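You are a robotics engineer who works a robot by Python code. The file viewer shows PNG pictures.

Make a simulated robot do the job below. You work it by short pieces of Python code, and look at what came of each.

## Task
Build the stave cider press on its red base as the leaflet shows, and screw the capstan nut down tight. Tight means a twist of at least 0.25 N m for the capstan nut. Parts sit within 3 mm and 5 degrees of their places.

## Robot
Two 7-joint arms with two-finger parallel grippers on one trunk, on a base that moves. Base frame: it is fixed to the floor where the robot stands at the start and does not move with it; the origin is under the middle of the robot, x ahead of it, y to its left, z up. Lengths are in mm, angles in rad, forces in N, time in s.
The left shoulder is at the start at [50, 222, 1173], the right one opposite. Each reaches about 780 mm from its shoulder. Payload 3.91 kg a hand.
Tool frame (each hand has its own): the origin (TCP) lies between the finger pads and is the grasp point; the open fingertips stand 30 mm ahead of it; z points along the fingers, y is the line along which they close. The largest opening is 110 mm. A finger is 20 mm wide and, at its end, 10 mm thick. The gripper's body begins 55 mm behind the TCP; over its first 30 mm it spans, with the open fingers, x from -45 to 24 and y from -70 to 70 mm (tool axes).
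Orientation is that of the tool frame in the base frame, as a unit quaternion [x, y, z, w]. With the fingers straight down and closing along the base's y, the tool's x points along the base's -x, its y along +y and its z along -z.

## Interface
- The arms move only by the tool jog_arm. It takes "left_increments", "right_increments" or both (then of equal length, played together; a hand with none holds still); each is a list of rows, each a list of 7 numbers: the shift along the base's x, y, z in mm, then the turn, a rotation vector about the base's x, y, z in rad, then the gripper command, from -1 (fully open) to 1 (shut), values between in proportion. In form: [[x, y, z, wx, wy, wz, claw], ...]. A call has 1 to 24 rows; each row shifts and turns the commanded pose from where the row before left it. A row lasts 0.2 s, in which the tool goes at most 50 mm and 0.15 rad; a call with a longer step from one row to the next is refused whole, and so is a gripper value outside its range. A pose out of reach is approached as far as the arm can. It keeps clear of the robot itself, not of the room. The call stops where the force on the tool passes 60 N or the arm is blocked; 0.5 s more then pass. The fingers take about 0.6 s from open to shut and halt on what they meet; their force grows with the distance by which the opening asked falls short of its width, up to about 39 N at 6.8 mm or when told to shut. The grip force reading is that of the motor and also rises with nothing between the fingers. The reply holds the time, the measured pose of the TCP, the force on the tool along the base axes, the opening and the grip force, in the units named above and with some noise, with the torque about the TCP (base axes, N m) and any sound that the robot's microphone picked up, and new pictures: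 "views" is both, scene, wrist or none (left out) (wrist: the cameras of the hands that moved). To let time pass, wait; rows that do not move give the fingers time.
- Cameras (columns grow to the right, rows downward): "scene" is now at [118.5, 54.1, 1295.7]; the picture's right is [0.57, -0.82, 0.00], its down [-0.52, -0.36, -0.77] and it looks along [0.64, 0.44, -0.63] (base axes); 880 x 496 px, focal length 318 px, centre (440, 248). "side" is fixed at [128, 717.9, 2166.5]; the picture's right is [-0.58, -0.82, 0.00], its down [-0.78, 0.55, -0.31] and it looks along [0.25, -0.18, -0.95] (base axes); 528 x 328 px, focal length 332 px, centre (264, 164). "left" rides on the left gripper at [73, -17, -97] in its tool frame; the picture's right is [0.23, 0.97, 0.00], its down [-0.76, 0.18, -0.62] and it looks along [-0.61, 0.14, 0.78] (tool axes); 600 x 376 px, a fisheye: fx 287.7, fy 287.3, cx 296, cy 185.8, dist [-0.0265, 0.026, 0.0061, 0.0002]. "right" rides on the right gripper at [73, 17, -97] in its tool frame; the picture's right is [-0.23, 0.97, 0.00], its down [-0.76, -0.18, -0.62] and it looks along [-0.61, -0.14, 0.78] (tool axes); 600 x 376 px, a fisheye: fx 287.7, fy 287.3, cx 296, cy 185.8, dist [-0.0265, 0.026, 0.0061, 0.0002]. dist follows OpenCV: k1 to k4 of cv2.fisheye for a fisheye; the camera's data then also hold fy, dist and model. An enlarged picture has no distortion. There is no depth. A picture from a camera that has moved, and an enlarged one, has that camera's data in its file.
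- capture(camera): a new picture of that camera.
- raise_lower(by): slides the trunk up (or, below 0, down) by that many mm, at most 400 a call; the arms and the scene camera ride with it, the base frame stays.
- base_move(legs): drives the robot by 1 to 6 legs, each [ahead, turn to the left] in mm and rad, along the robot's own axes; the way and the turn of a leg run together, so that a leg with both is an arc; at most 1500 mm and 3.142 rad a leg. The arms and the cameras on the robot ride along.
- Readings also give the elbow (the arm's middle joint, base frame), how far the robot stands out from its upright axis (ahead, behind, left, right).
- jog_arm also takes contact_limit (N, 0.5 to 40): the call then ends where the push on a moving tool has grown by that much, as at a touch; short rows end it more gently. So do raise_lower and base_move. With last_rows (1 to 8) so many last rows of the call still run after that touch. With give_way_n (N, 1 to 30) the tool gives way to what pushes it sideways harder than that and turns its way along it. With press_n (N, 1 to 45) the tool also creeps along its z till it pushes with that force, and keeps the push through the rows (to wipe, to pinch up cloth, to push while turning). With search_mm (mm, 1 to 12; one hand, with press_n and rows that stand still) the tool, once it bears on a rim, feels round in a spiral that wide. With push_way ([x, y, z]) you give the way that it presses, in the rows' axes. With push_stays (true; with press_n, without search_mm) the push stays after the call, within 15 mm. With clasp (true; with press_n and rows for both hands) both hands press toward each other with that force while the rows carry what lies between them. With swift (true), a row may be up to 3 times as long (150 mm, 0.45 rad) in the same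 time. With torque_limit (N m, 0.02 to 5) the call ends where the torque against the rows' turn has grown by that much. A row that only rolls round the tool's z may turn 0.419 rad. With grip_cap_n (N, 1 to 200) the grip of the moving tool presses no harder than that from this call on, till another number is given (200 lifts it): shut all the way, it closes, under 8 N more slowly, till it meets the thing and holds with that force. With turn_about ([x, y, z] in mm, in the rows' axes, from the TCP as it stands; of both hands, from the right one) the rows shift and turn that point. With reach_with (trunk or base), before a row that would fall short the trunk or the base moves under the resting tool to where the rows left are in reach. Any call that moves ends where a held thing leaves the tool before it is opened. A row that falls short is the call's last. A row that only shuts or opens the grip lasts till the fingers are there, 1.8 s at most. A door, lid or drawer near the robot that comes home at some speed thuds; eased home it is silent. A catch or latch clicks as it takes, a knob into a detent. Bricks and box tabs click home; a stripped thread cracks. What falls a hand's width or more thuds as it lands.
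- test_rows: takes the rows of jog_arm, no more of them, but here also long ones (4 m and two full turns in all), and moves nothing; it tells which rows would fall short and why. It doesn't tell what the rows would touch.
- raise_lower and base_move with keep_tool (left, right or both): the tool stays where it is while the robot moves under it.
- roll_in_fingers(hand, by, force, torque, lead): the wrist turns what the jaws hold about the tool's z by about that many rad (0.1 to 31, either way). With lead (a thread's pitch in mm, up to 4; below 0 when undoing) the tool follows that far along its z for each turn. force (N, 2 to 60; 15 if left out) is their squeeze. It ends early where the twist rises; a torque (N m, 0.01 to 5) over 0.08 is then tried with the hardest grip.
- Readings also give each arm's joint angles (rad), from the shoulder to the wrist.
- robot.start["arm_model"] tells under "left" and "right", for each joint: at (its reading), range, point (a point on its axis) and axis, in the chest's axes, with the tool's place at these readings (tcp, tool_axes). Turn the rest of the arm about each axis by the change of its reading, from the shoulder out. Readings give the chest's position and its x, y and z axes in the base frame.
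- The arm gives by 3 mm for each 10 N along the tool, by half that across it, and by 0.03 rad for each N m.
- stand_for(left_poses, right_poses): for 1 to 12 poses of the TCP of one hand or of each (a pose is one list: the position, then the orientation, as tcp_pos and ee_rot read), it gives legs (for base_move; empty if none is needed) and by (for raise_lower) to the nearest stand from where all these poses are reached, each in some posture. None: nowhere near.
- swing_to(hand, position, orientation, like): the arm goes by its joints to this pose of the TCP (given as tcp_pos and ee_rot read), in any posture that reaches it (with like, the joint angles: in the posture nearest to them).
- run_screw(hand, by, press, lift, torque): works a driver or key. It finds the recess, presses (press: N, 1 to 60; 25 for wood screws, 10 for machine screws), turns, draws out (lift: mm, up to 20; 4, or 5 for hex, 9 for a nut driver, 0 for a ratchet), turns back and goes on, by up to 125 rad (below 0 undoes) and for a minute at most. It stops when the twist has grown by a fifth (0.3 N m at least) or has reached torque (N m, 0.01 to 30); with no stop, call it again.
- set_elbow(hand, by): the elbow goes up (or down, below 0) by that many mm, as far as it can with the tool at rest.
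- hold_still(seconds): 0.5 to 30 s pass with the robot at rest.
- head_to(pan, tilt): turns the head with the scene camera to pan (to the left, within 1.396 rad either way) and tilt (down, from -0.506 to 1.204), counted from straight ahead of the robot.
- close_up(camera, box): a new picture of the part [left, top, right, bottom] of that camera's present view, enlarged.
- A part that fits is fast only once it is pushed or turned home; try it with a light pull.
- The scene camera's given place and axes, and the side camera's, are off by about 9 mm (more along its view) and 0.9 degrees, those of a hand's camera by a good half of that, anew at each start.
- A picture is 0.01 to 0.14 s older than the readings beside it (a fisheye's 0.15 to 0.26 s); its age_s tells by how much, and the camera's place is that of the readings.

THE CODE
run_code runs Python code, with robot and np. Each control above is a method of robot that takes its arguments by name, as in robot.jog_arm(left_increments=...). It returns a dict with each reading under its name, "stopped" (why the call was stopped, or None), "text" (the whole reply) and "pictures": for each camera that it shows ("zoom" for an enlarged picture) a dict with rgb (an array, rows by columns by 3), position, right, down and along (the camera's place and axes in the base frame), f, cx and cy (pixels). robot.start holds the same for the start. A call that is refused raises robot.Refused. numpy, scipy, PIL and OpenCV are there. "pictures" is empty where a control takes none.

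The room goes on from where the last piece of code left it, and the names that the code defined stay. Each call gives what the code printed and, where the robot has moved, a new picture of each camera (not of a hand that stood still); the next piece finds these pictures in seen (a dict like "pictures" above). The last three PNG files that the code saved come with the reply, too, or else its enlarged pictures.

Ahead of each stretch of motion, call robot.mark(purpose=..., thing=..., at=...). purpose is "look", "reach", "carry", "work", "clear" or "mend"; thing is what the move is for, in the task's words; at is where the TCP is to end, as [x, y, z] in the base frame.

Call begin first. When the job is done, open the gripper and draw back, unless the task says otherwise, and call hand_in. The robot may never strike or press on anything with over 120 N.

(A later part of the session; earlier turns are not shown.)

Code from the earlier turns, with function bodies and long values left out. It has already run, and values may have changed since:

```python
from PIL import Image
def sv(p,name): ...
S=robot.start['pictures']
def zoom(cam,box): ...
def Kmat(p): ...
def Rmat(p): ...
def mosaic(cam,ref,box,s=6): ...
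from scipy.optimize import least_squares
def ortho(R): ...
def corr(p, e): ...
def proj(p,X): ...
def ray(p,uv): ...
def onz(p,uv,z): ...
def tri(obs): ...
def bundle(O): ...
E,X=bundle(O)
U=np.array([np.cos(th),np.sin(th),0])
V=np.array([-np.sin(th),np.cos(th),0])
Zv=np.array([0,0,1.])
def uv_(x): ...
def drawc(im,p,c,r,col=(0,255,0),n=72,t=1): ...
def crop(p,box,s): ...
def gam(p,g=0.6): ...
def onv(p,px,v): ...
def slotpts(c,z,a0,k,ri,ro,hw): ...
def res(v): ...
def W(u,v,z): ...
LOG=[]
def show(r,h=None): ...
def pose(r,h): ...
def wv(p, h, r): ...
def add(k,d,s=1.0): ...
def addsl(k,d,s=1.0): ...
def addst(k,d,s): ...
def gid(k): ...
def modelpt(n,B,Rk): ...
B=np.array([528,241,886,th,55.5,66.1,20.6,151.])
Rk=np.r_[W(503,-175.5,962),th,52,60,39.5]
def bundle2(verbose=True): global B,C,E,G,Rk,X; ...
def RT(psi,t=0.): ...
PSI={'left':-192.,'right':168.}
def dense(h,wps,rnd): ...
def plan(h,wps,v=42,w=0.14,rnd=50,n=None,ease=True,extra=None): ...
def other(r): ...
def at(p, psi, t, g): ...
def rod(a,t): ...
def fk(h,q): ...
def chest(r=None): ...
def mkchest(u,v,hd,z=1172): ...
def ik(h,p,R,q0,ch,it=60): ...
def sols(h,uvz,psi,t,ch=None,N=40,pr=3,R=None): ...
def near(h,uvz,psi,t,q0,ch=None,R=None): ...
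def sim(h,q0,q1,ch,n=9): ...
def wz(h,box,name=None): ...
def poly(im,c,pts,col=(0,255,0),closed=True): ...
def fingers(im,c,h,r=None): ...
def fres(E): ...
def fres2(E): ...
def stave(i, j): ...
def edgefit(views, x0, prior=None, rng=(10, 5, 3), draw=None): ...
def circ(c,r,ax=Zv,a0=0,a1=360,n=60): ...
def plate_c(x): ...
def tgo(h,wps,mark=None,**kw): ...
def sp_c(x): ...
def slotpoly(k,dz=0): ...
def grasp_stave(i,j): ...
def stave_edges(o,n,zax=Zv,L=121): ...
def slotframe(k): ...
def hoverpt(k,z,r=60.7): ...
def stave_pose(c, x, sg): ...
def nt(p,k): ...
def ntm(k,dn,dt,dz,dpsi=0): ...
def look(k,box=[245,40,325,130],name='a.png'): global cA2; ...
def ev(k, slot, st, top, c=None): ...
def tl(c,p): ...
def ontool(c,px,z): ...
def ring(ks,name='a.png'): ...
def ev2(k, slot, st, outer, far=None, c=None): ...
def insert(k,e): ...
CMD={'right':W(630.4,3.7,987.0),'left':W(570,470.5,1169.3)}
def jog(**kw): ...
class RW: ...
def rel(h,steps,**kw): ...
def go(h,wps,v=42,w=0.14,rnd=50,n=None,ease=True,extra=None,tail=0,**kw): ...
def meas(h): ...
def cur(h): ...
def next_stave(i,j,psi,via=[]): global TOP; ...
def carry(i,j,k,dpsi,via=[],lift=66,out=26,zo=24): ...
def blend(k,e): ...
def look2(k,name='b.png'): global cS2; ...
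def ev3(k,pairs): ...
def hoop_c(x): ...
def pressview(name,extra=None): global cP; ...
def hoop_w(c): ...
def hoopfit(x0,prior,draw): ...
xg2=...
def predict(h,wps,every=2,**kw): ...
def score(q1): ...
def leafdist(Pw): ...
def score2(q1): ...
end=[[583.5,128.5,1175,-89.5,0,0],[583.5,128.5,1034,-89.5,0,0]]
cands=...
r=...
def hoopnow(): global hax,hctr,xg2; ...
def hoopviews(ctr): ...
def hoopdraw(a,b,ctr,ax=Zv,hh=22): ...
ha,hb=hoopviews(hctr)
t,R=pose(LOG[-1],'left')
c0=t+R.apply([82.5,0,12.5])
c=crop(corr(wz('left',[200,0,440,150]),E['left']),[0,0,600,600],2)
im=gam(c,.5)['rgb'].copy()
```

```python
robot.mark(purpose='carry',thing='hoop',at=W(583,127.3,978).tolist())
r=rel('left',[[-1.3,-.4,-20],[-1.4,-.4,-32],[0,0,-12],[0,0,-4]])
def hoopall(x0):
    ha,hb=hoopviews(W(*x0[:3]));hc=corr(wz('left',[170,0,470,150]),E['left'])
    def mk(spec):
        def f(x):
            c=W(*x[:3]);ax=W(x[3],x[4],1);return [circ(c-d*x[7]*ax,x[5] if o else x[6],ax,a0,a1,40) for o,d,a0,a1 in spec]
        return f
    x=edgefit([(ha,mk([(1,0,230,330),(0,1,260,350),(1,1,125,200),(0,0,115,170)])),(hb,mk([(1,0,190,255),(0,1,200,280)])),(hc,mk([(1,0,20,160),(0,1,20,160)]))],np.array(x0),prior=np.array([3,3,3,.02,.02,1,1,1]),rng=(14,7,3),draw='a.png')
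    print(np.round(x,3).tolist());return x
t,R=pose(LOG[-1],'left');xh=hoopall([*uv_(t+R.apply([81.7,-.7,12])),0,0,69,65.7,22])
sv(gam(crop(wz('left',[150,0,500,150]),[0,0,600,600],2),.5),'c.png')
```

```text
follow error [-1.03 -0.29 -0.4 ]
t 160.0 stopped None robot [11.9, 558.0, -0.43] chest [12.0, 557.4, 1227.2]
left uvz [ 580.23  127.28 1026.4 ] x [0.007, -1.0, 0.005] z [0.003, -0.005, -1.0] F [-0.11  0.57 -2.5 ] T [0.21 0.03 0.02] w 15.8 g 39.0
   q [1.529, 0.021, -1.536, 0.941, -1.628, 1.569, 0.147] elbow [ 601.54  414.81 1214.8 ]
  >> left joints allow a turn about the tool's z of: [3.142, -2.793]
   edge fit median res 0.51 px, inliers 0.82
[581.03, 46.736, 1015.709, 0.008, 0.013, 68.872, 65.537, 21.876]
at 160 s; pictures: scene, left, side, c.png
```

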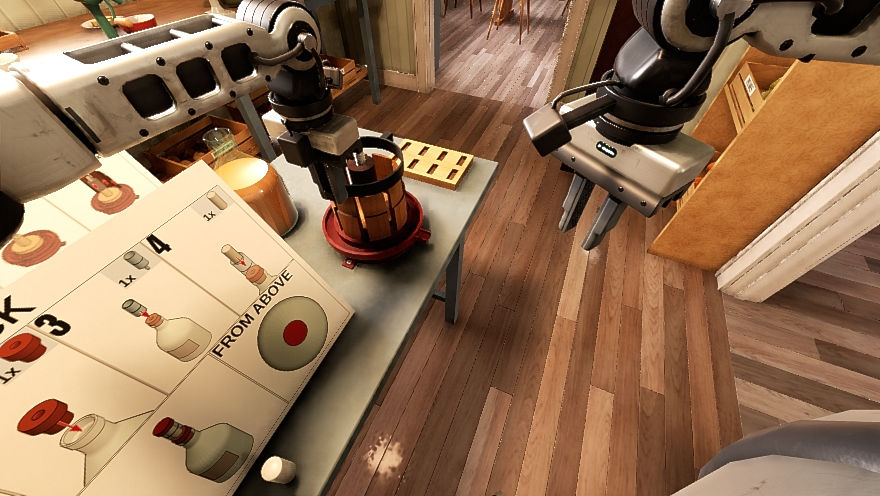

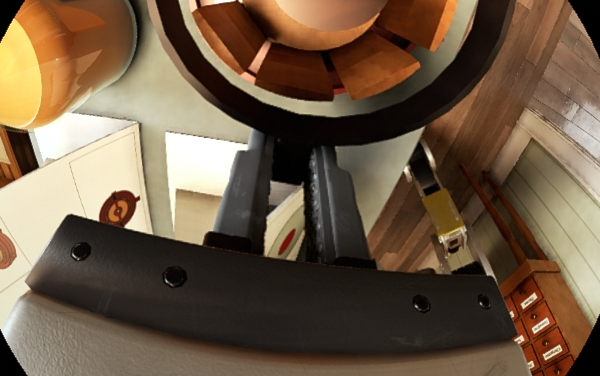

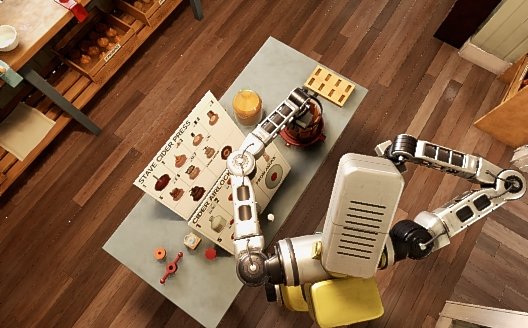

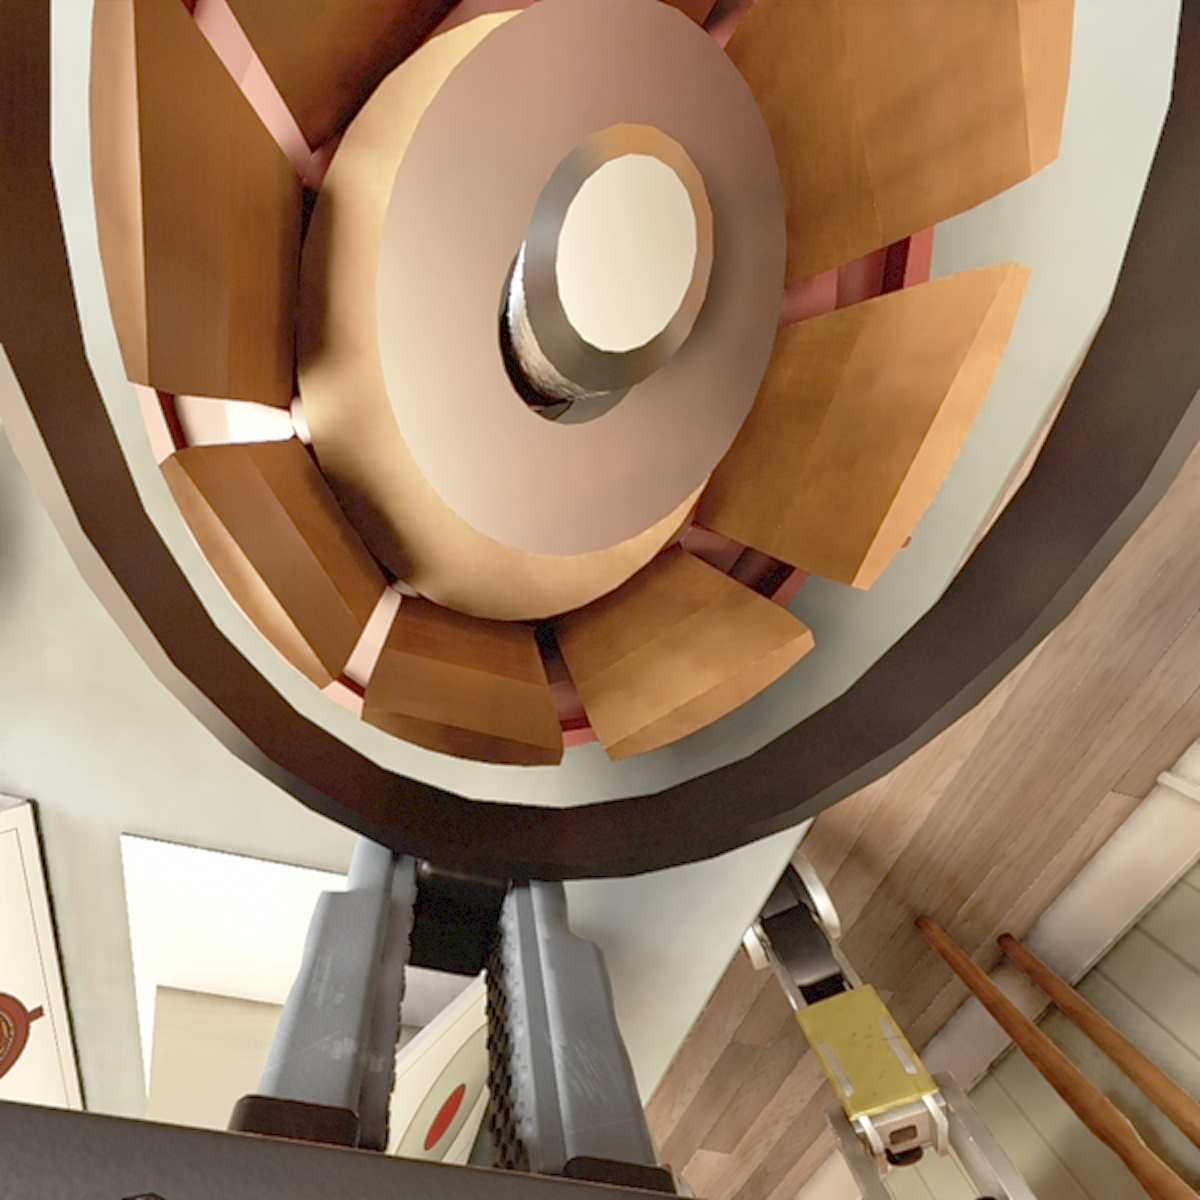

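```python
c=crop(corr(wz('left',[150,0,500,150]),E['left']),[0,0,600,600],2)
def cf(px,z):
    p=np.array([uv_(onz(c,q,z))[:2] for q in px]);s=least_squares(lambda x:np.linalg.norm(p-x[:2],axis=1)-x[2],[584,46,63]);print(s.x,np.round(s.fun,1));return s.x
a=cf([(50,165),(87,355),(146,513),(218,630),(300,712),(387,765),(475,795),(565,807),(657,792),(750,757),(845,695),(940,598),(1030,468),(1110,303),(1169,103)],993.8)
b=cf([(93,20),(90,130),(105,270),(129,381),(160,464),(225,585),(323,689),(362,718),(460,757),(561,766),(611,761),(720,718),(815,645),(867,590),(970,430),(1031,268),(1058,158),(1074,10)],983.6)
print(uv_(onz(c,(627,252),1037.4)))
Image.fromarray(np.array(Image.open('a.png'))).resize((1830,662)).save('b.png')
```

```text
[580.76  45.42  66.25] [ 0.1 -0.1  0.2  0.4  0.  -0.5 -0.7  0.2  0.   0.4  0.5  0.  -0.2 -0.1 -0.1]
[583.1   45.48  63.09] [ 0.3  0.2 -0.1 -0.  -0.3 -0.1 -0.3  0.1 -0.2 -0.   0.5  0.4 -0.1 -0.1 -0.2 -0.2  0.   0.1]
[ 583.99   45.25 1037.4 ]
at 160 s; pictures: b.png
```

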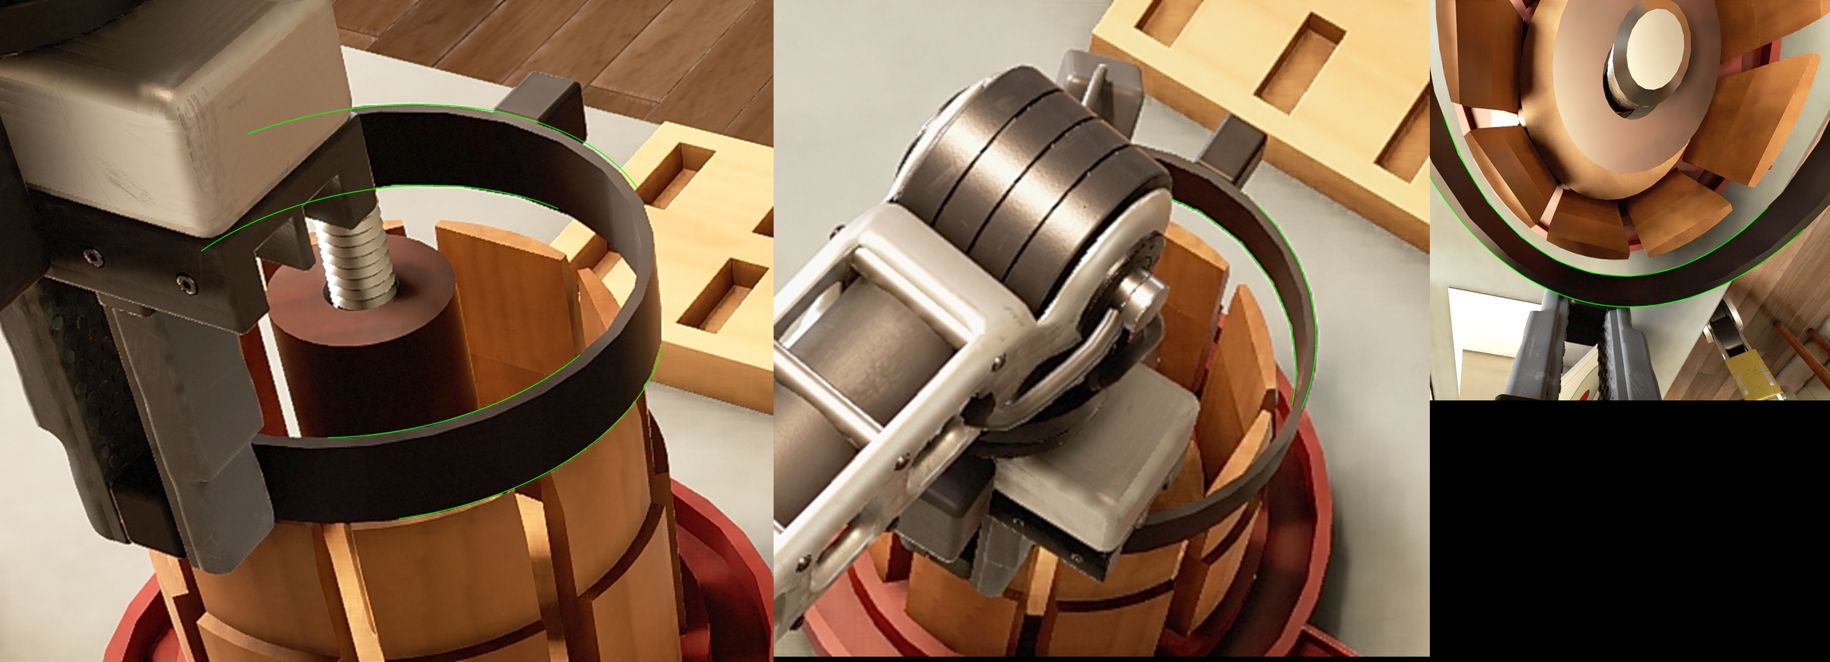

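```python
r=rel('left',[[2.2,-.3,-5],[0,0,-10],[0,0,-15],[0,0,-16],[0,0,-3],[0,0,-2],[0,0,-2],[0,0,-2]],contact_limit=7)
t,R=pose(LOG[-1],'left');ctr=np.r_[B[:2],965.5];pressview('c.png',[circ(ctr,68.9),circ(ctr-22*Zv,68.9)])
```

```text
follow error [-1.74  0.65  0.  ]
t 163.5 stopped stopped in row 8 (left hand): the force on the tool changed by as much as was asked; the commanded pose now lies on the row's line, as far along as the tool got robot [11.9, 558.0, -0.43] chest [11.9, 557.5, 1227.1]
left uvz [581.52 127.87 976.3 ] x [0.007, -1.0, 0.005] z [0.003, -0.005, -1.0] F [-0.16 -0.15 -1.5 ] T [ 0.23  0.01 -0.04] w 15.8 g 39.2
   q [1.45, 0.014, -1.574, 0.908, -1.667, 1.487, 0.127] elbow [ 592.07  415.47 1190.8 ]
  >> left joints allow a turn about the tool's z of: [3.142, -2.793]
  >> stopped in row 8 (left hand): the force on the tool changed by as much as was asked; the commanded pose now lies on the row's line, as far along as the tool got
at 163 s; pictures: scene, left, side, c.png
```

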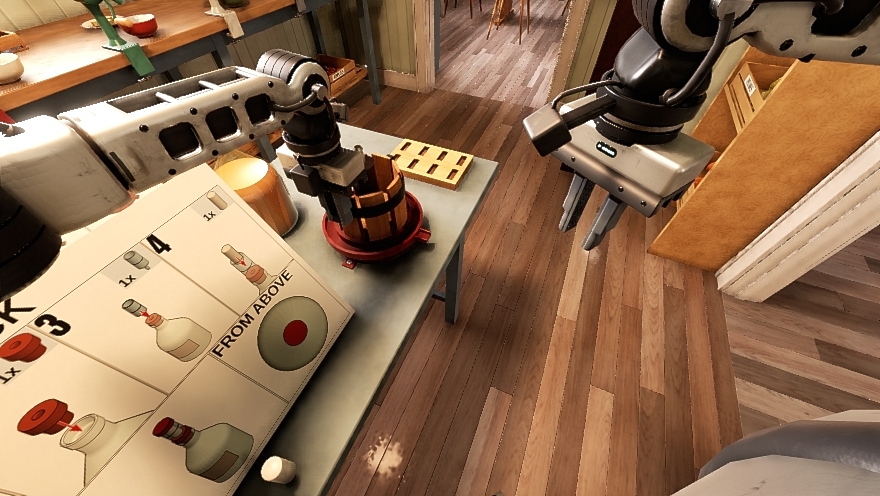

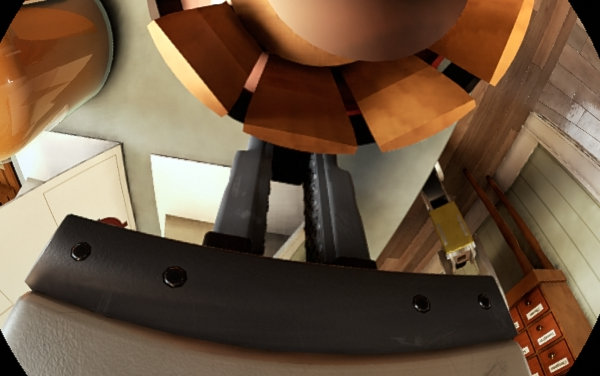

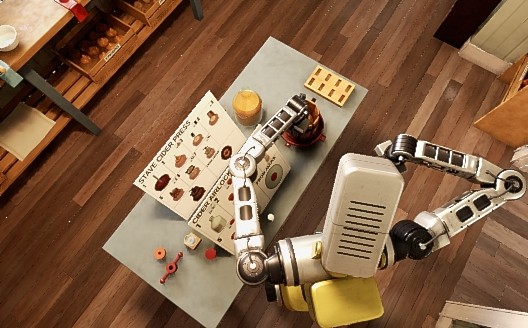

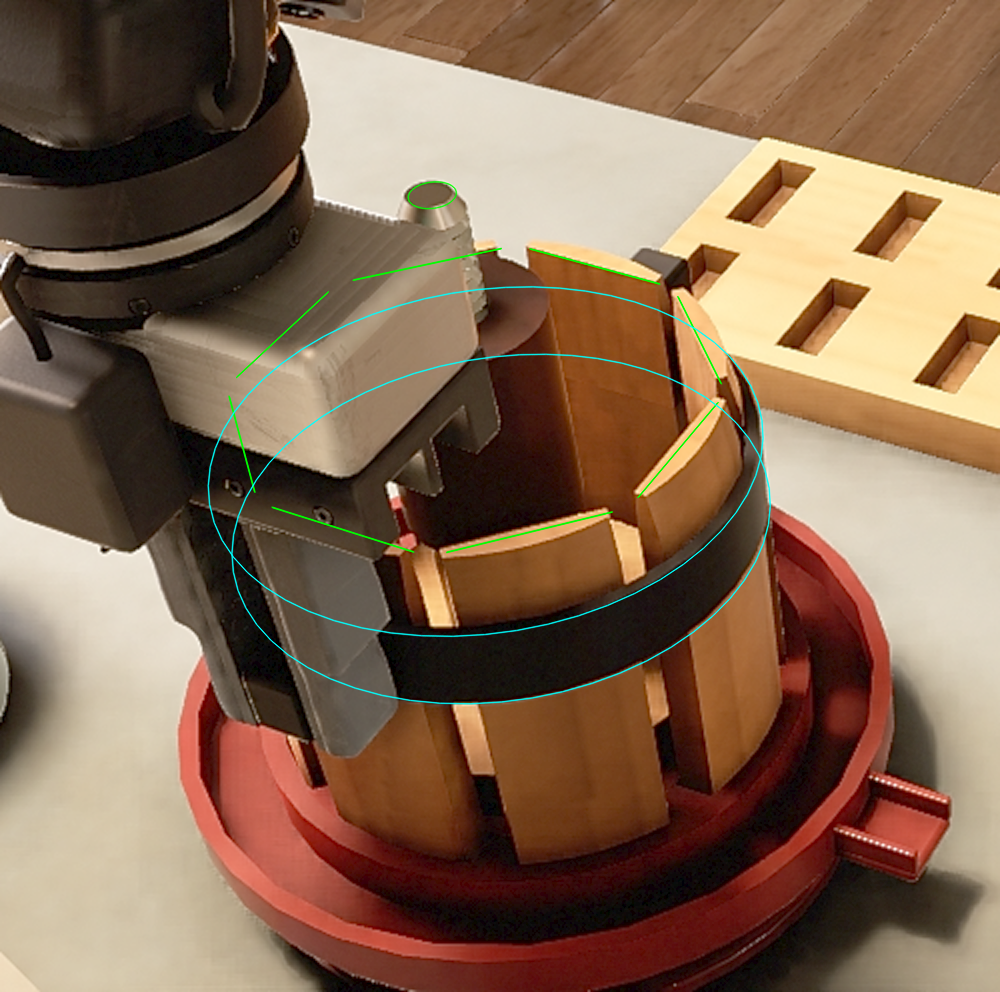

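```python
nut=np.array([674,813.5,868.5])
wps=[[583,135,1110,-89.5,0,34],[680,380,1175,-90,8,42],[760,640,1175,-90,12,46],[690,810,1140,-90,3,48],[nut[0],nut[1],1020,-90,0,48],[nut[0],nut[1],925,-90,0,48]]
kw=dict(v=48,rnd=[60,120,80,60,40])
robot.mark(purpose='clear',thing='hoop',at=W(583,135,1110).tolist())
r=rel('left',[[0,0,0,0,34]])
predict('left',wps,**kw)
r=tgo('left',wps,('reach','capstan nut'),**kw)
pressview('c.png',[circ(ctr,68.9),circ(ctr-22*Zv,68.9)])
def nut_c(x): c=W(*x[:3]);return [circ(c,x[3]),circ(c,x[4])]
if r:
    c=corr(wz('left',[240,20,360,170]),E['left']);xn=edgefit([(c,nut_c)],np.r_[nut,8.3,18],prior=np.array([3,3,.1,1,1]),rng=(16,8,3),draw='a.png');print(xn);cN=c
```

```text
follow error [-1.46  0.33  0.3 ]
t 164.0 stopped None robot [11.9, 558.0, -0.43] chest [11.8, 557.6, 1227.2]
left uvz [581.45 127.68 976.6 ] x [0.007, -1.0, 0.005] z [0.003, -0.005, -1.0] F [ 0.14 -0.48 -0.4 ] T [-0.01  0.   -0.02] w 34.4 g 0.1
   q [1.45, 0.012, -1.574, 0.906, -1.667, 1.489, 0.127] elbow [ 595.24  416.53 1193.2 ]
  >> left_mean force: [0.49, -0.01, -0.86]
  >> right_mean force: [-0.36, -0.13, 0.15]
  >> left joints allow a turn about the tool's z of: [3.142, -2.793]
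2 [ 583.  131. 1046.] [ 1.56  0.04 -1.52  0.96 -1.61  1.61  0.15] [ 603.  420. 1226.]
4 [ 599.  175. 1119.] [ 1.67  0.22 -1.45  1.19 -1.54  1.72  0.22] [ 638.  460. 1259.]
6 [ 632.  258. 1143.] [ 1.69  0.54 -1.39  1.55 -1.49  1.74  0.25] [ 682.  546. 1261.]
8 [ 664.  342. 1162.] [ 1.7   0.85 -1.33  1.78 -1.43  1.77  0.19] [ 697.  636. 1259.]
10 [ 694.  429. 1173.] [ 1.7   1.15 -1.27  1.92 -1.37  1.8   0.04] [ 685.  724. 1251.]
12 [ 722.  517. 1175.] [ 1.7   1.44 -1.23  1.96 -1.33  1.82 -0.2 ] [ 649.  802. 1241.]
14 [ 745.  607. 1174.] [ 1.7   1.68 -1.23  1.91 -1.32  1.85 -0.48] [ 602.  858. 1232.]
16 [ 736.  697. 1163.] [ 1.71  1.93 -1.23  1.92 -1.34  1.91 -0.72] [ 544.  899. 1222.]
18 [ 702.  780. 1142.] [ 1.72  2.18 -1.26  1.98 -1.41  1.95 -0.94] [ 475.  926. 1210.]
20 [ 680.  812. 1064.] [ 1.74  2.36 -1.52  2.07 -1.58  1.77 -1.07] [ 423.  934. 1195.]
22 [674. 814. 971.] [ 1.77  2.4  -1.85  2.08 -1.77  1.52 -1.08] [ 412.  932. 1181.]
24 [674. 814. 925.] [ 1.8   2.39 -2.02  2.03 -1.85  1.39 -1.08] [ 416.  931. 1171.]
24 every row is in reach
   follow error [-0.31  1.66  1.3 ]
t 169.3 stopped None robot [11.9, 558.0, -0.43] chest [11.7, 558.4, 1226.3]
left uvz [673.69 815.16 926.3 ] x [-0.003, -1.0, 0.005] z [0.003, -0.005, -1.0] F [-0.09  0.04  0.6 ] T [ 0.01 -0.04  0.  ] w 46.6 g 0.1
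   q [1.443, 2.293, -1.93, 2.037, -1.703, 1.122, -1.023] elbow [ 441.8   932.98 1242.2 ]
  >> left joints allow a turn about the tool's z of: [1.92, -4.189]
   edge fit median res 0.23 px, inliers 1.00
[674.08 815.2  868.5    8.4   17.83]
at 169 s; pictures: scene, left, side, c.png, a.png
```

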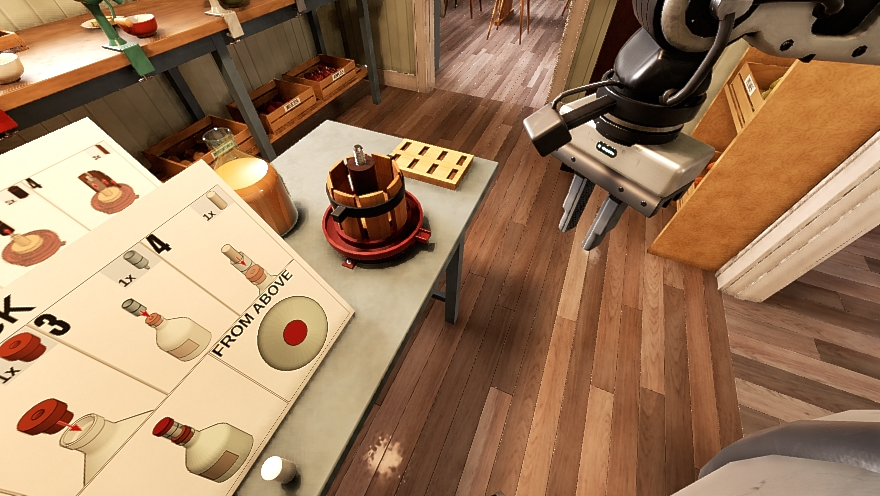

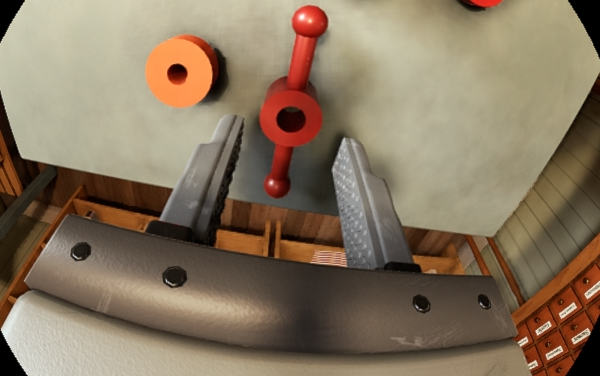

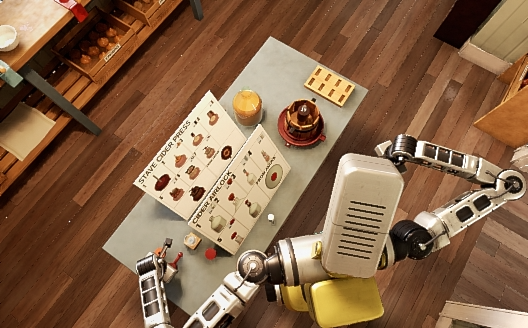

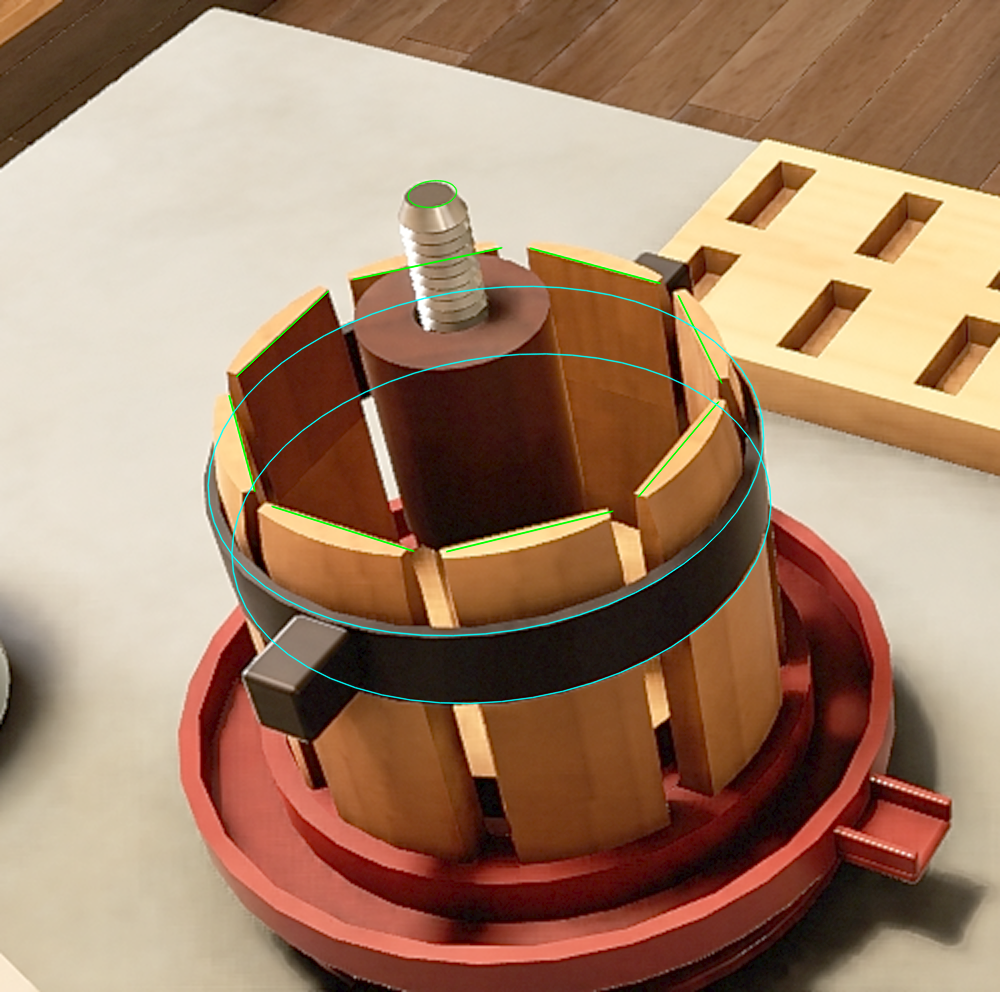

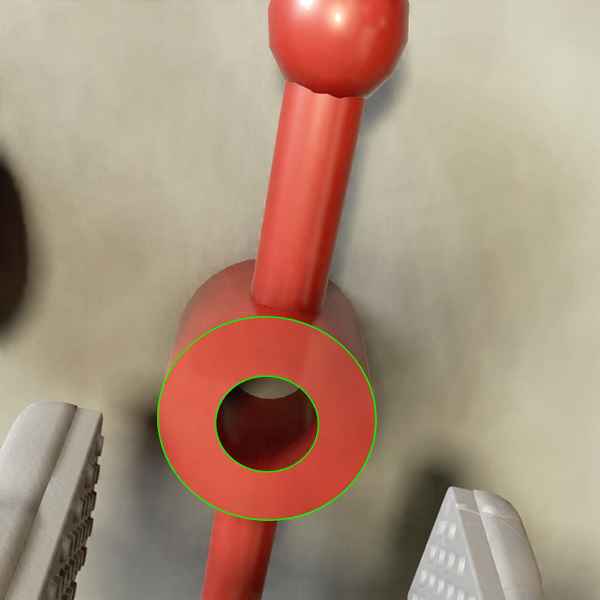

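```python
robot.mark(purpose='reach',thing='capstan nut',at=W(674,815.6,875).tolist())
r=rel('left',[[0.2,0.5,-22,0,48],[0,0,-21],[0,0,-8],[0,0,0,0,42],[0,0,0,0,0]])
def nutfit(x0,draw='a.png'):
    c=corr(wz('left',[235,75,350,205]),E['left'])
    def f(x):
        ctr=c['tcp']+c['R']@x[:3];ax=-c['R'][:,2];return [circ(ctr,x[3],ax),circ(ctr,18,ax)]
    x=edgefit([(c,f)],np.array(x0,float),prior=np.array([3,3,3,.3]),rng=(20,8,3),draw=draw);print(x);return x,c
xn,c=nutfit([0,0,8,8.48])
```

```text
follow error [-1.57 -1.31  1.14]
t 171.5 stopped None robot [11.9, 558.0, -0.43] chest [12.9, 558.3, 1227.7]
left uvz [672.57 813.02 875.4 ] x [-0.003, -1.0, 0.0] z [0.0, 0.0, -1.0] F [-0.19 -0.78 -0.5 ] T [-0.01  0.04  0.01] w 34.1 g 39.5
   q [1.494, 2.204, -2.129, 1.953, -1.782, 0.979, -0.979] elbow [ 464.84  931.49 1228.8 ]
  >> left_mean force: [-0.12, 0.02, -0.18]
  >> right_mean force: [-0.11, 0.09, 0.18]
  >> left joints allow a turn about the tool's z of: [1.92, -4.189]
   edge fit median res 0.24 px, inliers 0.97
[-0.28 -0.13  6.55  8.51]
at 172 s; pictures: scene, left, side, a.png
```

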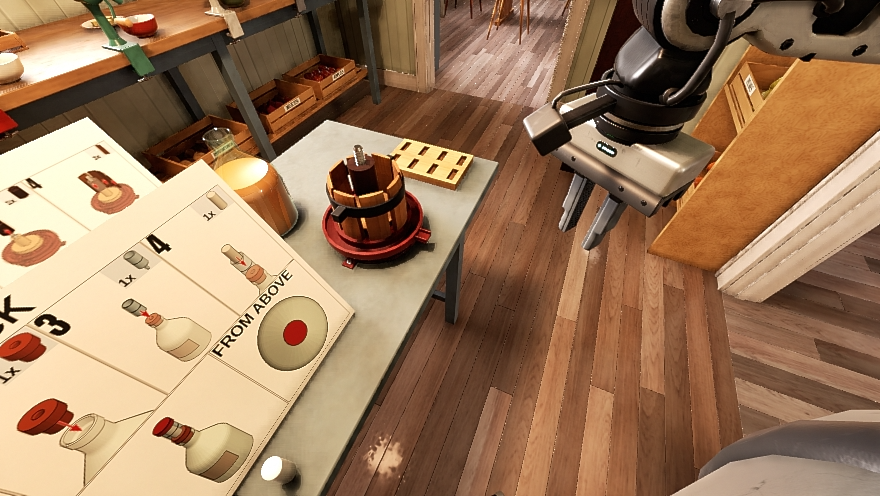

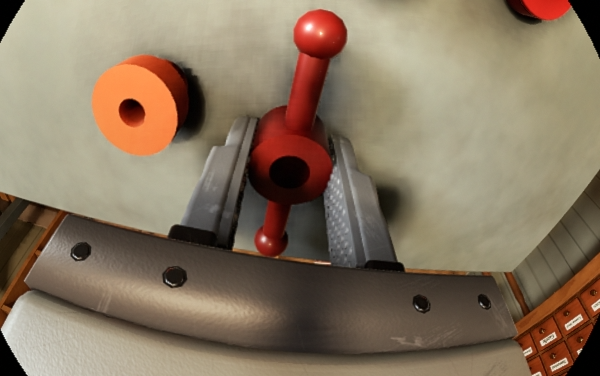

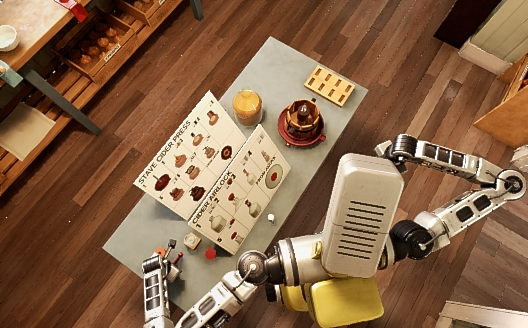

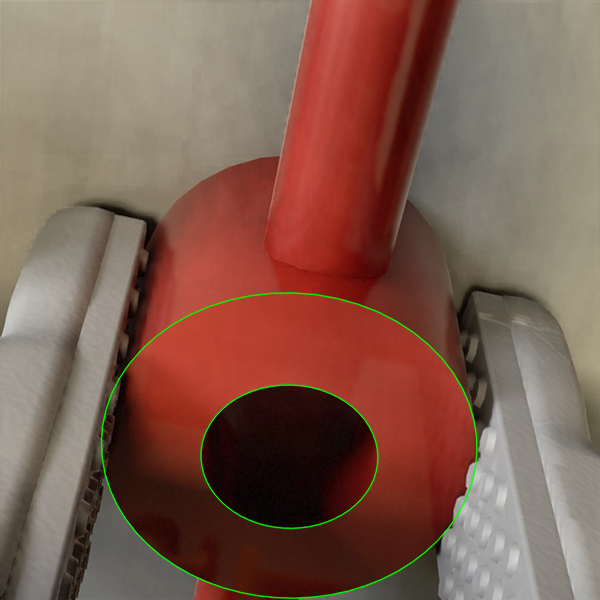

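```python
wps=[[675,815,990,-75,0,0],[770,760,1140,-20,0,0],[780,600,1155,15,0,0],[771,303,1170,85,0,0]]
kw=dict(v=48,w=0.149,rnd=[50,80,80]);predict('left',wps,**kw)
r=tgo('left',wps,('carry','capstan nut'),**kw)
```

```text
2 [675. 815. 945.] [ 1.44  2.31 -1.87  2.05 -1.68  1.18 -0.87] [ 436.  934. 1245.]
4 [ 693.  804. 1017.] [ 1.42  2.31 -1.6   2.06 -1.55  1.4  -0.59] [ 439.  933. 1254.]
6 [ 722.  788. 1064.] [ 1.4   2.21 -1.42  1.98 -1.47  1.55 -0.27] [ 469.  927. 1258.]
8 [ 748.  767. 1106.] [ 1.37  2.09 -1.24  1.89 -1.43  1.69  0.07] [ 504.  916. 1260.]
10 [ 768.  727. 1136.] [ 1.34  1.93 -1.09  1.83 -1.42  1.8   0.47] [ 546.  898. 1257.]
12 [ 776.  660. 1149.] [ 1.32  1.73 -0.98  1.82 -1.44  1.89  0.95] [ 595.  865. 1246.]
14 [ 778.  586. 1155.] [ 1.35  1.48 -0.94  1.79 -1.5   1.98  1.43] [ 643.  814. 1230.]
lost at 15
23 every row is in reach
   follow error [-0.13  0.89  0.3 ]
t 176.6 stopped None robot [11.9, 558.0, -0.43] chest [13.1, 558.3, 1227.9]
left uvz [ 770.87  303.89 1170.3 ] x [0.085, 0.996, 0.002] z [-0.001, 0.002, -1.0] F [ 0.11  0.28 -1.6 ] T [0.02 0.02 0.  ] w 34.1 g 38.8
   q [1.801, 0.609, -1.517, 1.124, -1.477, 1.822, 2.813] elbow [ 683.41  571.64 1285.3 ]
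  >> left joints allow a turn about the tool's z of: [5.76, -0.175]
at 177 s; pictures: scene, left, side
```

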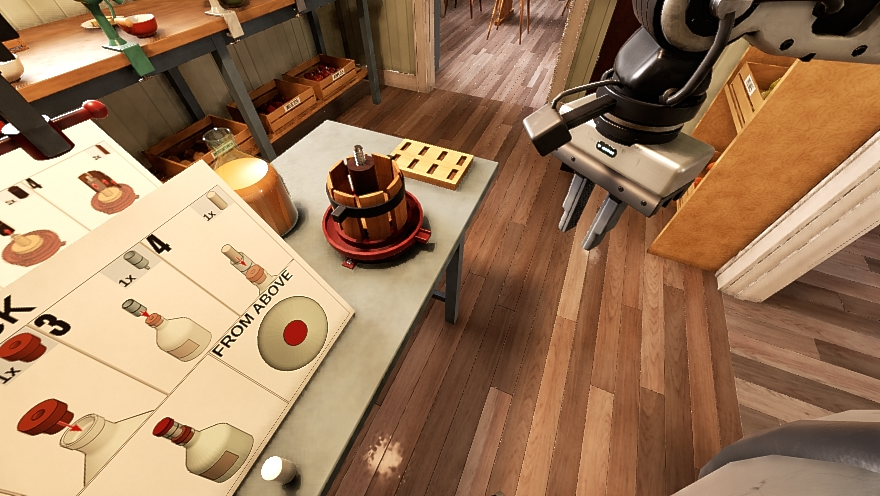

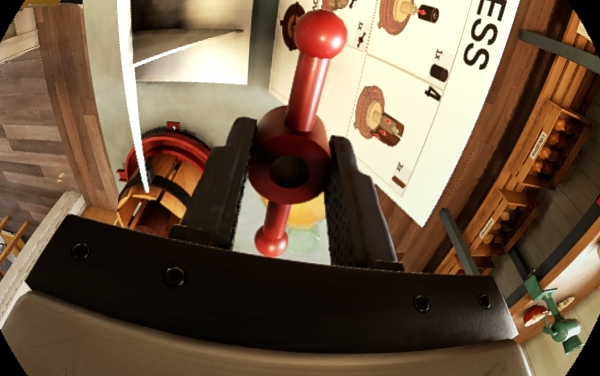

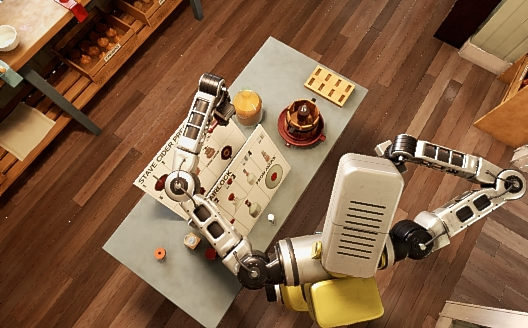

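```python
sp=uv_(modelpt('spin',B,Rk))
robot.mark(purpose='carry',thing='capstan nut',at=W(sp[0],sp[1],1075).tolist())
r=robot.base_move(legs=[[0,-0.532]]);show(r,'left');other(r)
for h in CMD: CMD[h]=np.array(r[h+'_tcp_pos'])
PSI['left']=55;PSI['right']=27
r=tgo('left',[[sp[0],sp[1],1110,56,0,0],[sp[0],sp[1],sp[2]+37.3+8,56,0,0]],('carry','capstan nut'),v=30,rnd=20,tail=1)
def nutviews(ztop=None,ctr=None):
    t,R=pose(LOG[-1],'left');ctr=t+R.apply([-.3,0,7.3]) if ctr is None else ctr;out=[]
    p=proj(corr(robot.capture(camera='scene')['pictures']['scene'],E['scene']),np.r_[B[:2],1042]);a=crop(corr(zoom('scene',[p[0]-73.3,p[1]-41.3,p[0]+73.3,p[1]+41.3]),E['scene']),[190,0,690,496],2)
    p=proj(corr(S['side'],E['side']),np.r_[B[:2],1042]);b=crop(corr(zoom('side',[p[0]-44,p[1]-27.3,p[0]+44,p[1]+27.3]),E['side']),[134,34,394,294],3.5)
    c=crop(corr(wz('left',[225,55,365,205]),E['left']),[0,0,600,600],1.6)
    for cc,nm in ((a,'a.png'),(b,'b.png'),(c,'c.png')):
        im=gam(cc,.55)['rgb'].copy()
        for cv in (circ(ctr,18),circ(ctr-30*Zv,18)): poly(im,cc,cv,(0,255,255))
        for cv in (circ(modelpt('spin',B,Rk),5.4),circ(np.r_[B[:2],1006.5],8)): poly(im,cc,cv)
        Image.fromarray(im).save(nm)
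    return a,b,c
na,nb,nc=nutviews()
```

```text
t 178.6 stopped None robot [11.2, 560.9, -0.973] chest [13.8, 558.8, 1227.1]
left uvz [ 583.78   47.03 1170.2 ] x [0.583, 0.812, 0.001] z [-0.003, 0.003, -1.0] F [-0.68  1.32 -2.5 ] T [-0.01 -0.01  0.04] w 34.1 g 38.9
   q [1.801, 0.611, -1.515, 1.127, -1.477, 1.824, 2.812] elbow [ 646.77  318.71 1289.2 ]
5 every row is in reach
   follow error [ 0.67  0.46 -1.11]
t 180.1 stopped None robot [11.2, 560.9, -0.973] chest [13.4, 558.6, 1227.1]
left uvz [ 584.9    46.61 1081.6 ] x [0.562, 0.827, 0.004] z [0.001, 0.004, -1.0] F [-0.22 -0.02 -2.7 ] T [-0.   -0.01  0.02] w 34.1 g 38.9
   q [1.648, 0.665, -1.55, 1.225, -1.534, 1.658, 2.868] elbow [ 659.38  322.42 1249.1 ]
  >> left joints allow a turn about the tool's z of: [5.76, 0.0]
at 180 s; pictures: scene, right, left, side, a.png, b.png, c.png
```

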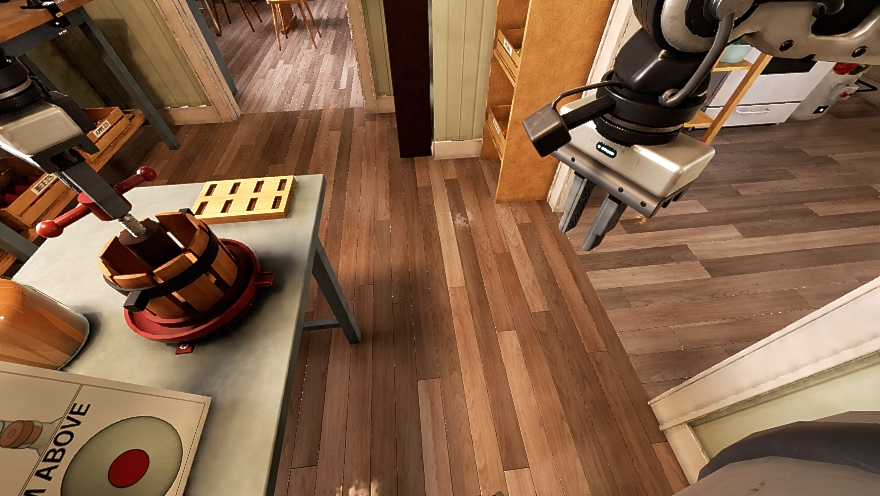

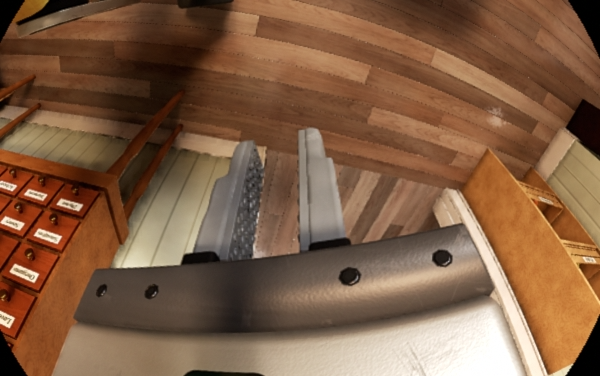

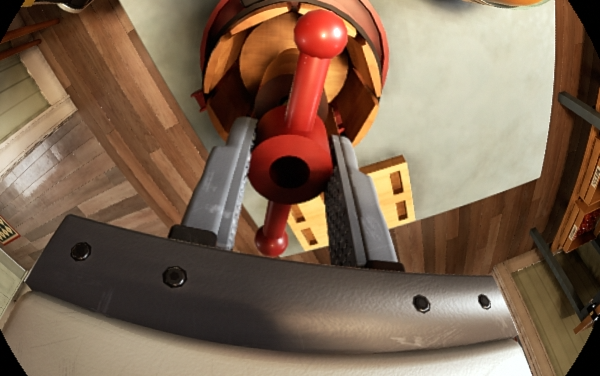

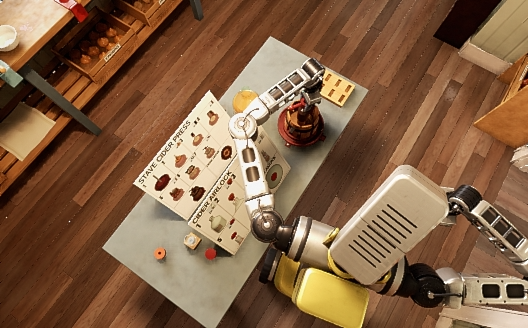

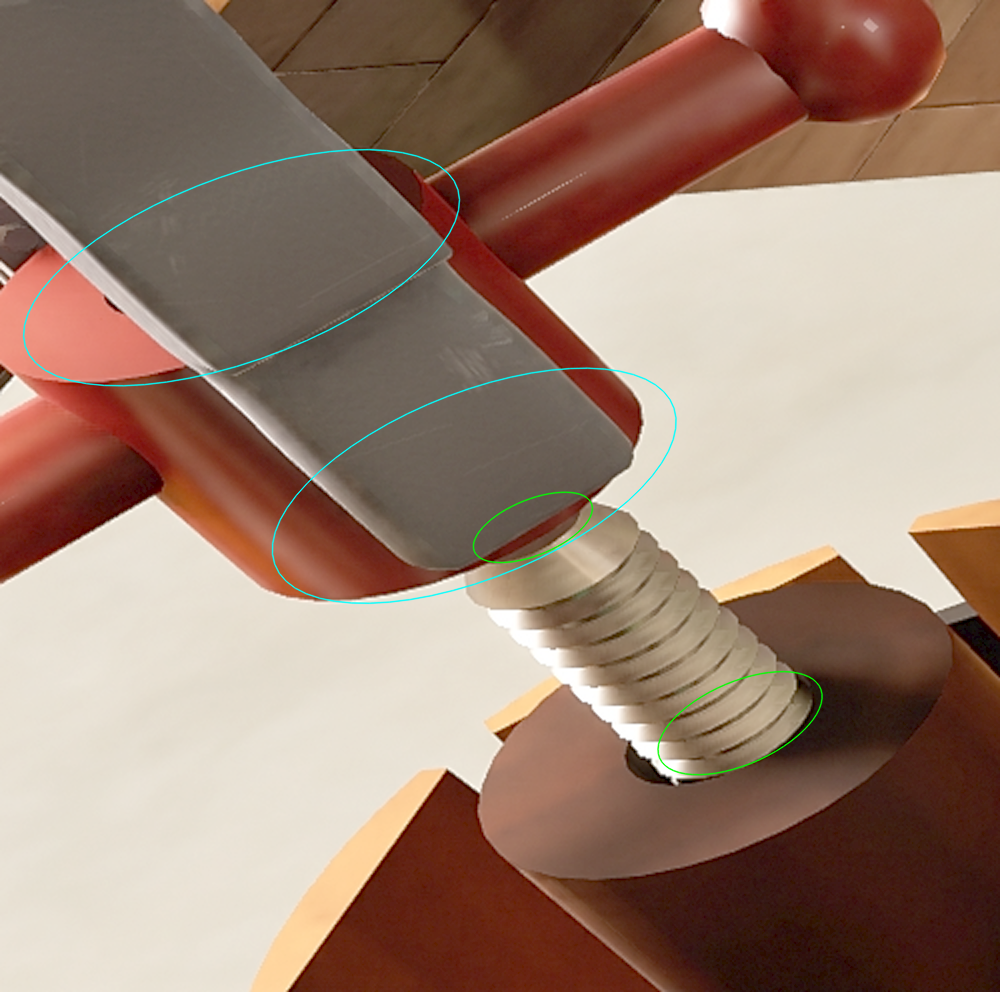

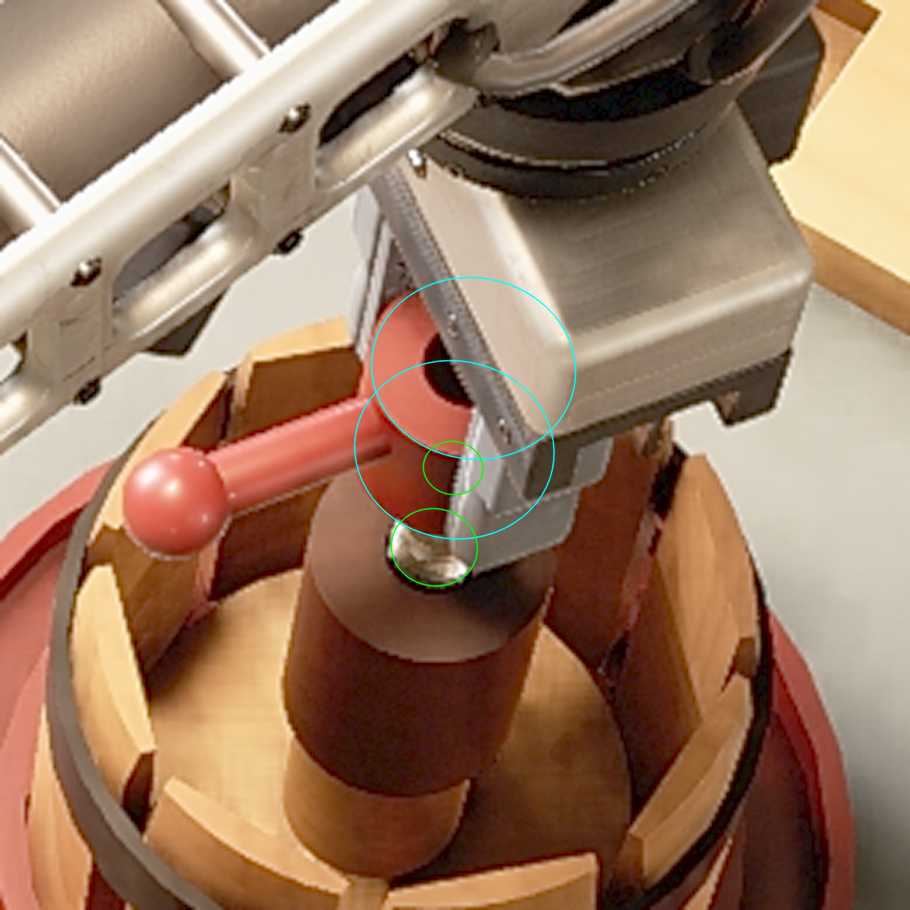

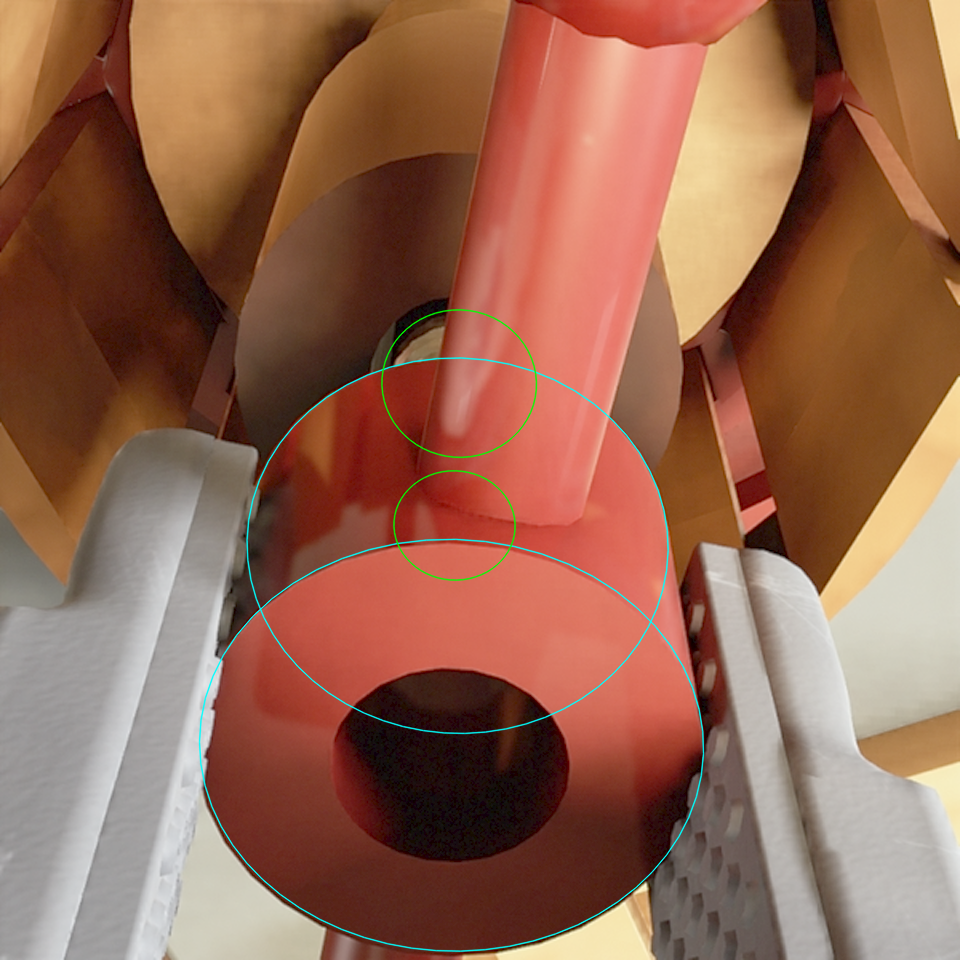

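```python
t,R=pose(LOG[-1],'left');n0_=uv_(t+R.apply([-.3,0,7.3]))
for c in (na,nb): print([ (proj(c,W(*n0_)+d)-proj(c,W(*n0_))).round(1).tolist() for d in (U,V,Zv)])
x=edgefit([(na,lambda x:[circ(W(*x),18,Zv,-10,85),circ(W(*x)-30*Zv,18,Zv,45,110),circ(W(*x)-30*Zv,18,Zv,190,215)]),(nb,lambda x:[circ(W(*x),18,Zv,0,110),circ(W(*x),8.5,Zv,0,120)])],n0_+[1,1,0],prior=np.array([3,3,3]),rng=(20,10,4),draw='a.png');print('nut',n0_,x)
xs=edgefit([(na,lambda x:[circ(W(*x),23,Zv,-10,260)]),(nb,lambda x:[circ(W(*x),23,Zv,10,190)])],np.array([584.8,47,1006.5]),prior=np.array([3,3,3]),rng=(20,10,4),draw='b.png');print('spacer',xs)
xw=edgefit([(nc,lambda x:[circ(W(*x),23,Zv,60,150),circ(W(*x),23,Zv,-45,0)])],xs,prior=np.array([3,3,.3]),rng=(20,10,4),draw='c.png');print('spacer by wrist',xw)
print('nut-spacer: fixed cams',x-xs,'wrist',n0_-xw)
```

```text
[[-10.7, 0.7], [-5.7, 6.5], [-8.2, -7.7]]
[[-4.8, -2.8], [-3.0, 4.2], [0.7, -2.8]]
   edge fit median res 0.66 px, inliers 0.70
nut [ 584.74   46.39 1074.3 ] [ 586.81   47.14 1075.68]
   edge fit median res 1.12 px, inliers 0.67
spacer [ 584.04   48.3  1008.49]
   edge fit median res 0.28 px, inliers 0.94
spacer by wrist [ 584.33   46.5  1007.02]
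nut-spacer: fixed cams [ 2.77 -1.16 67.19] wrist [ 0.41 -0.11 67.28]
at 180 s; pictures: a.png, b.png, c.png
```

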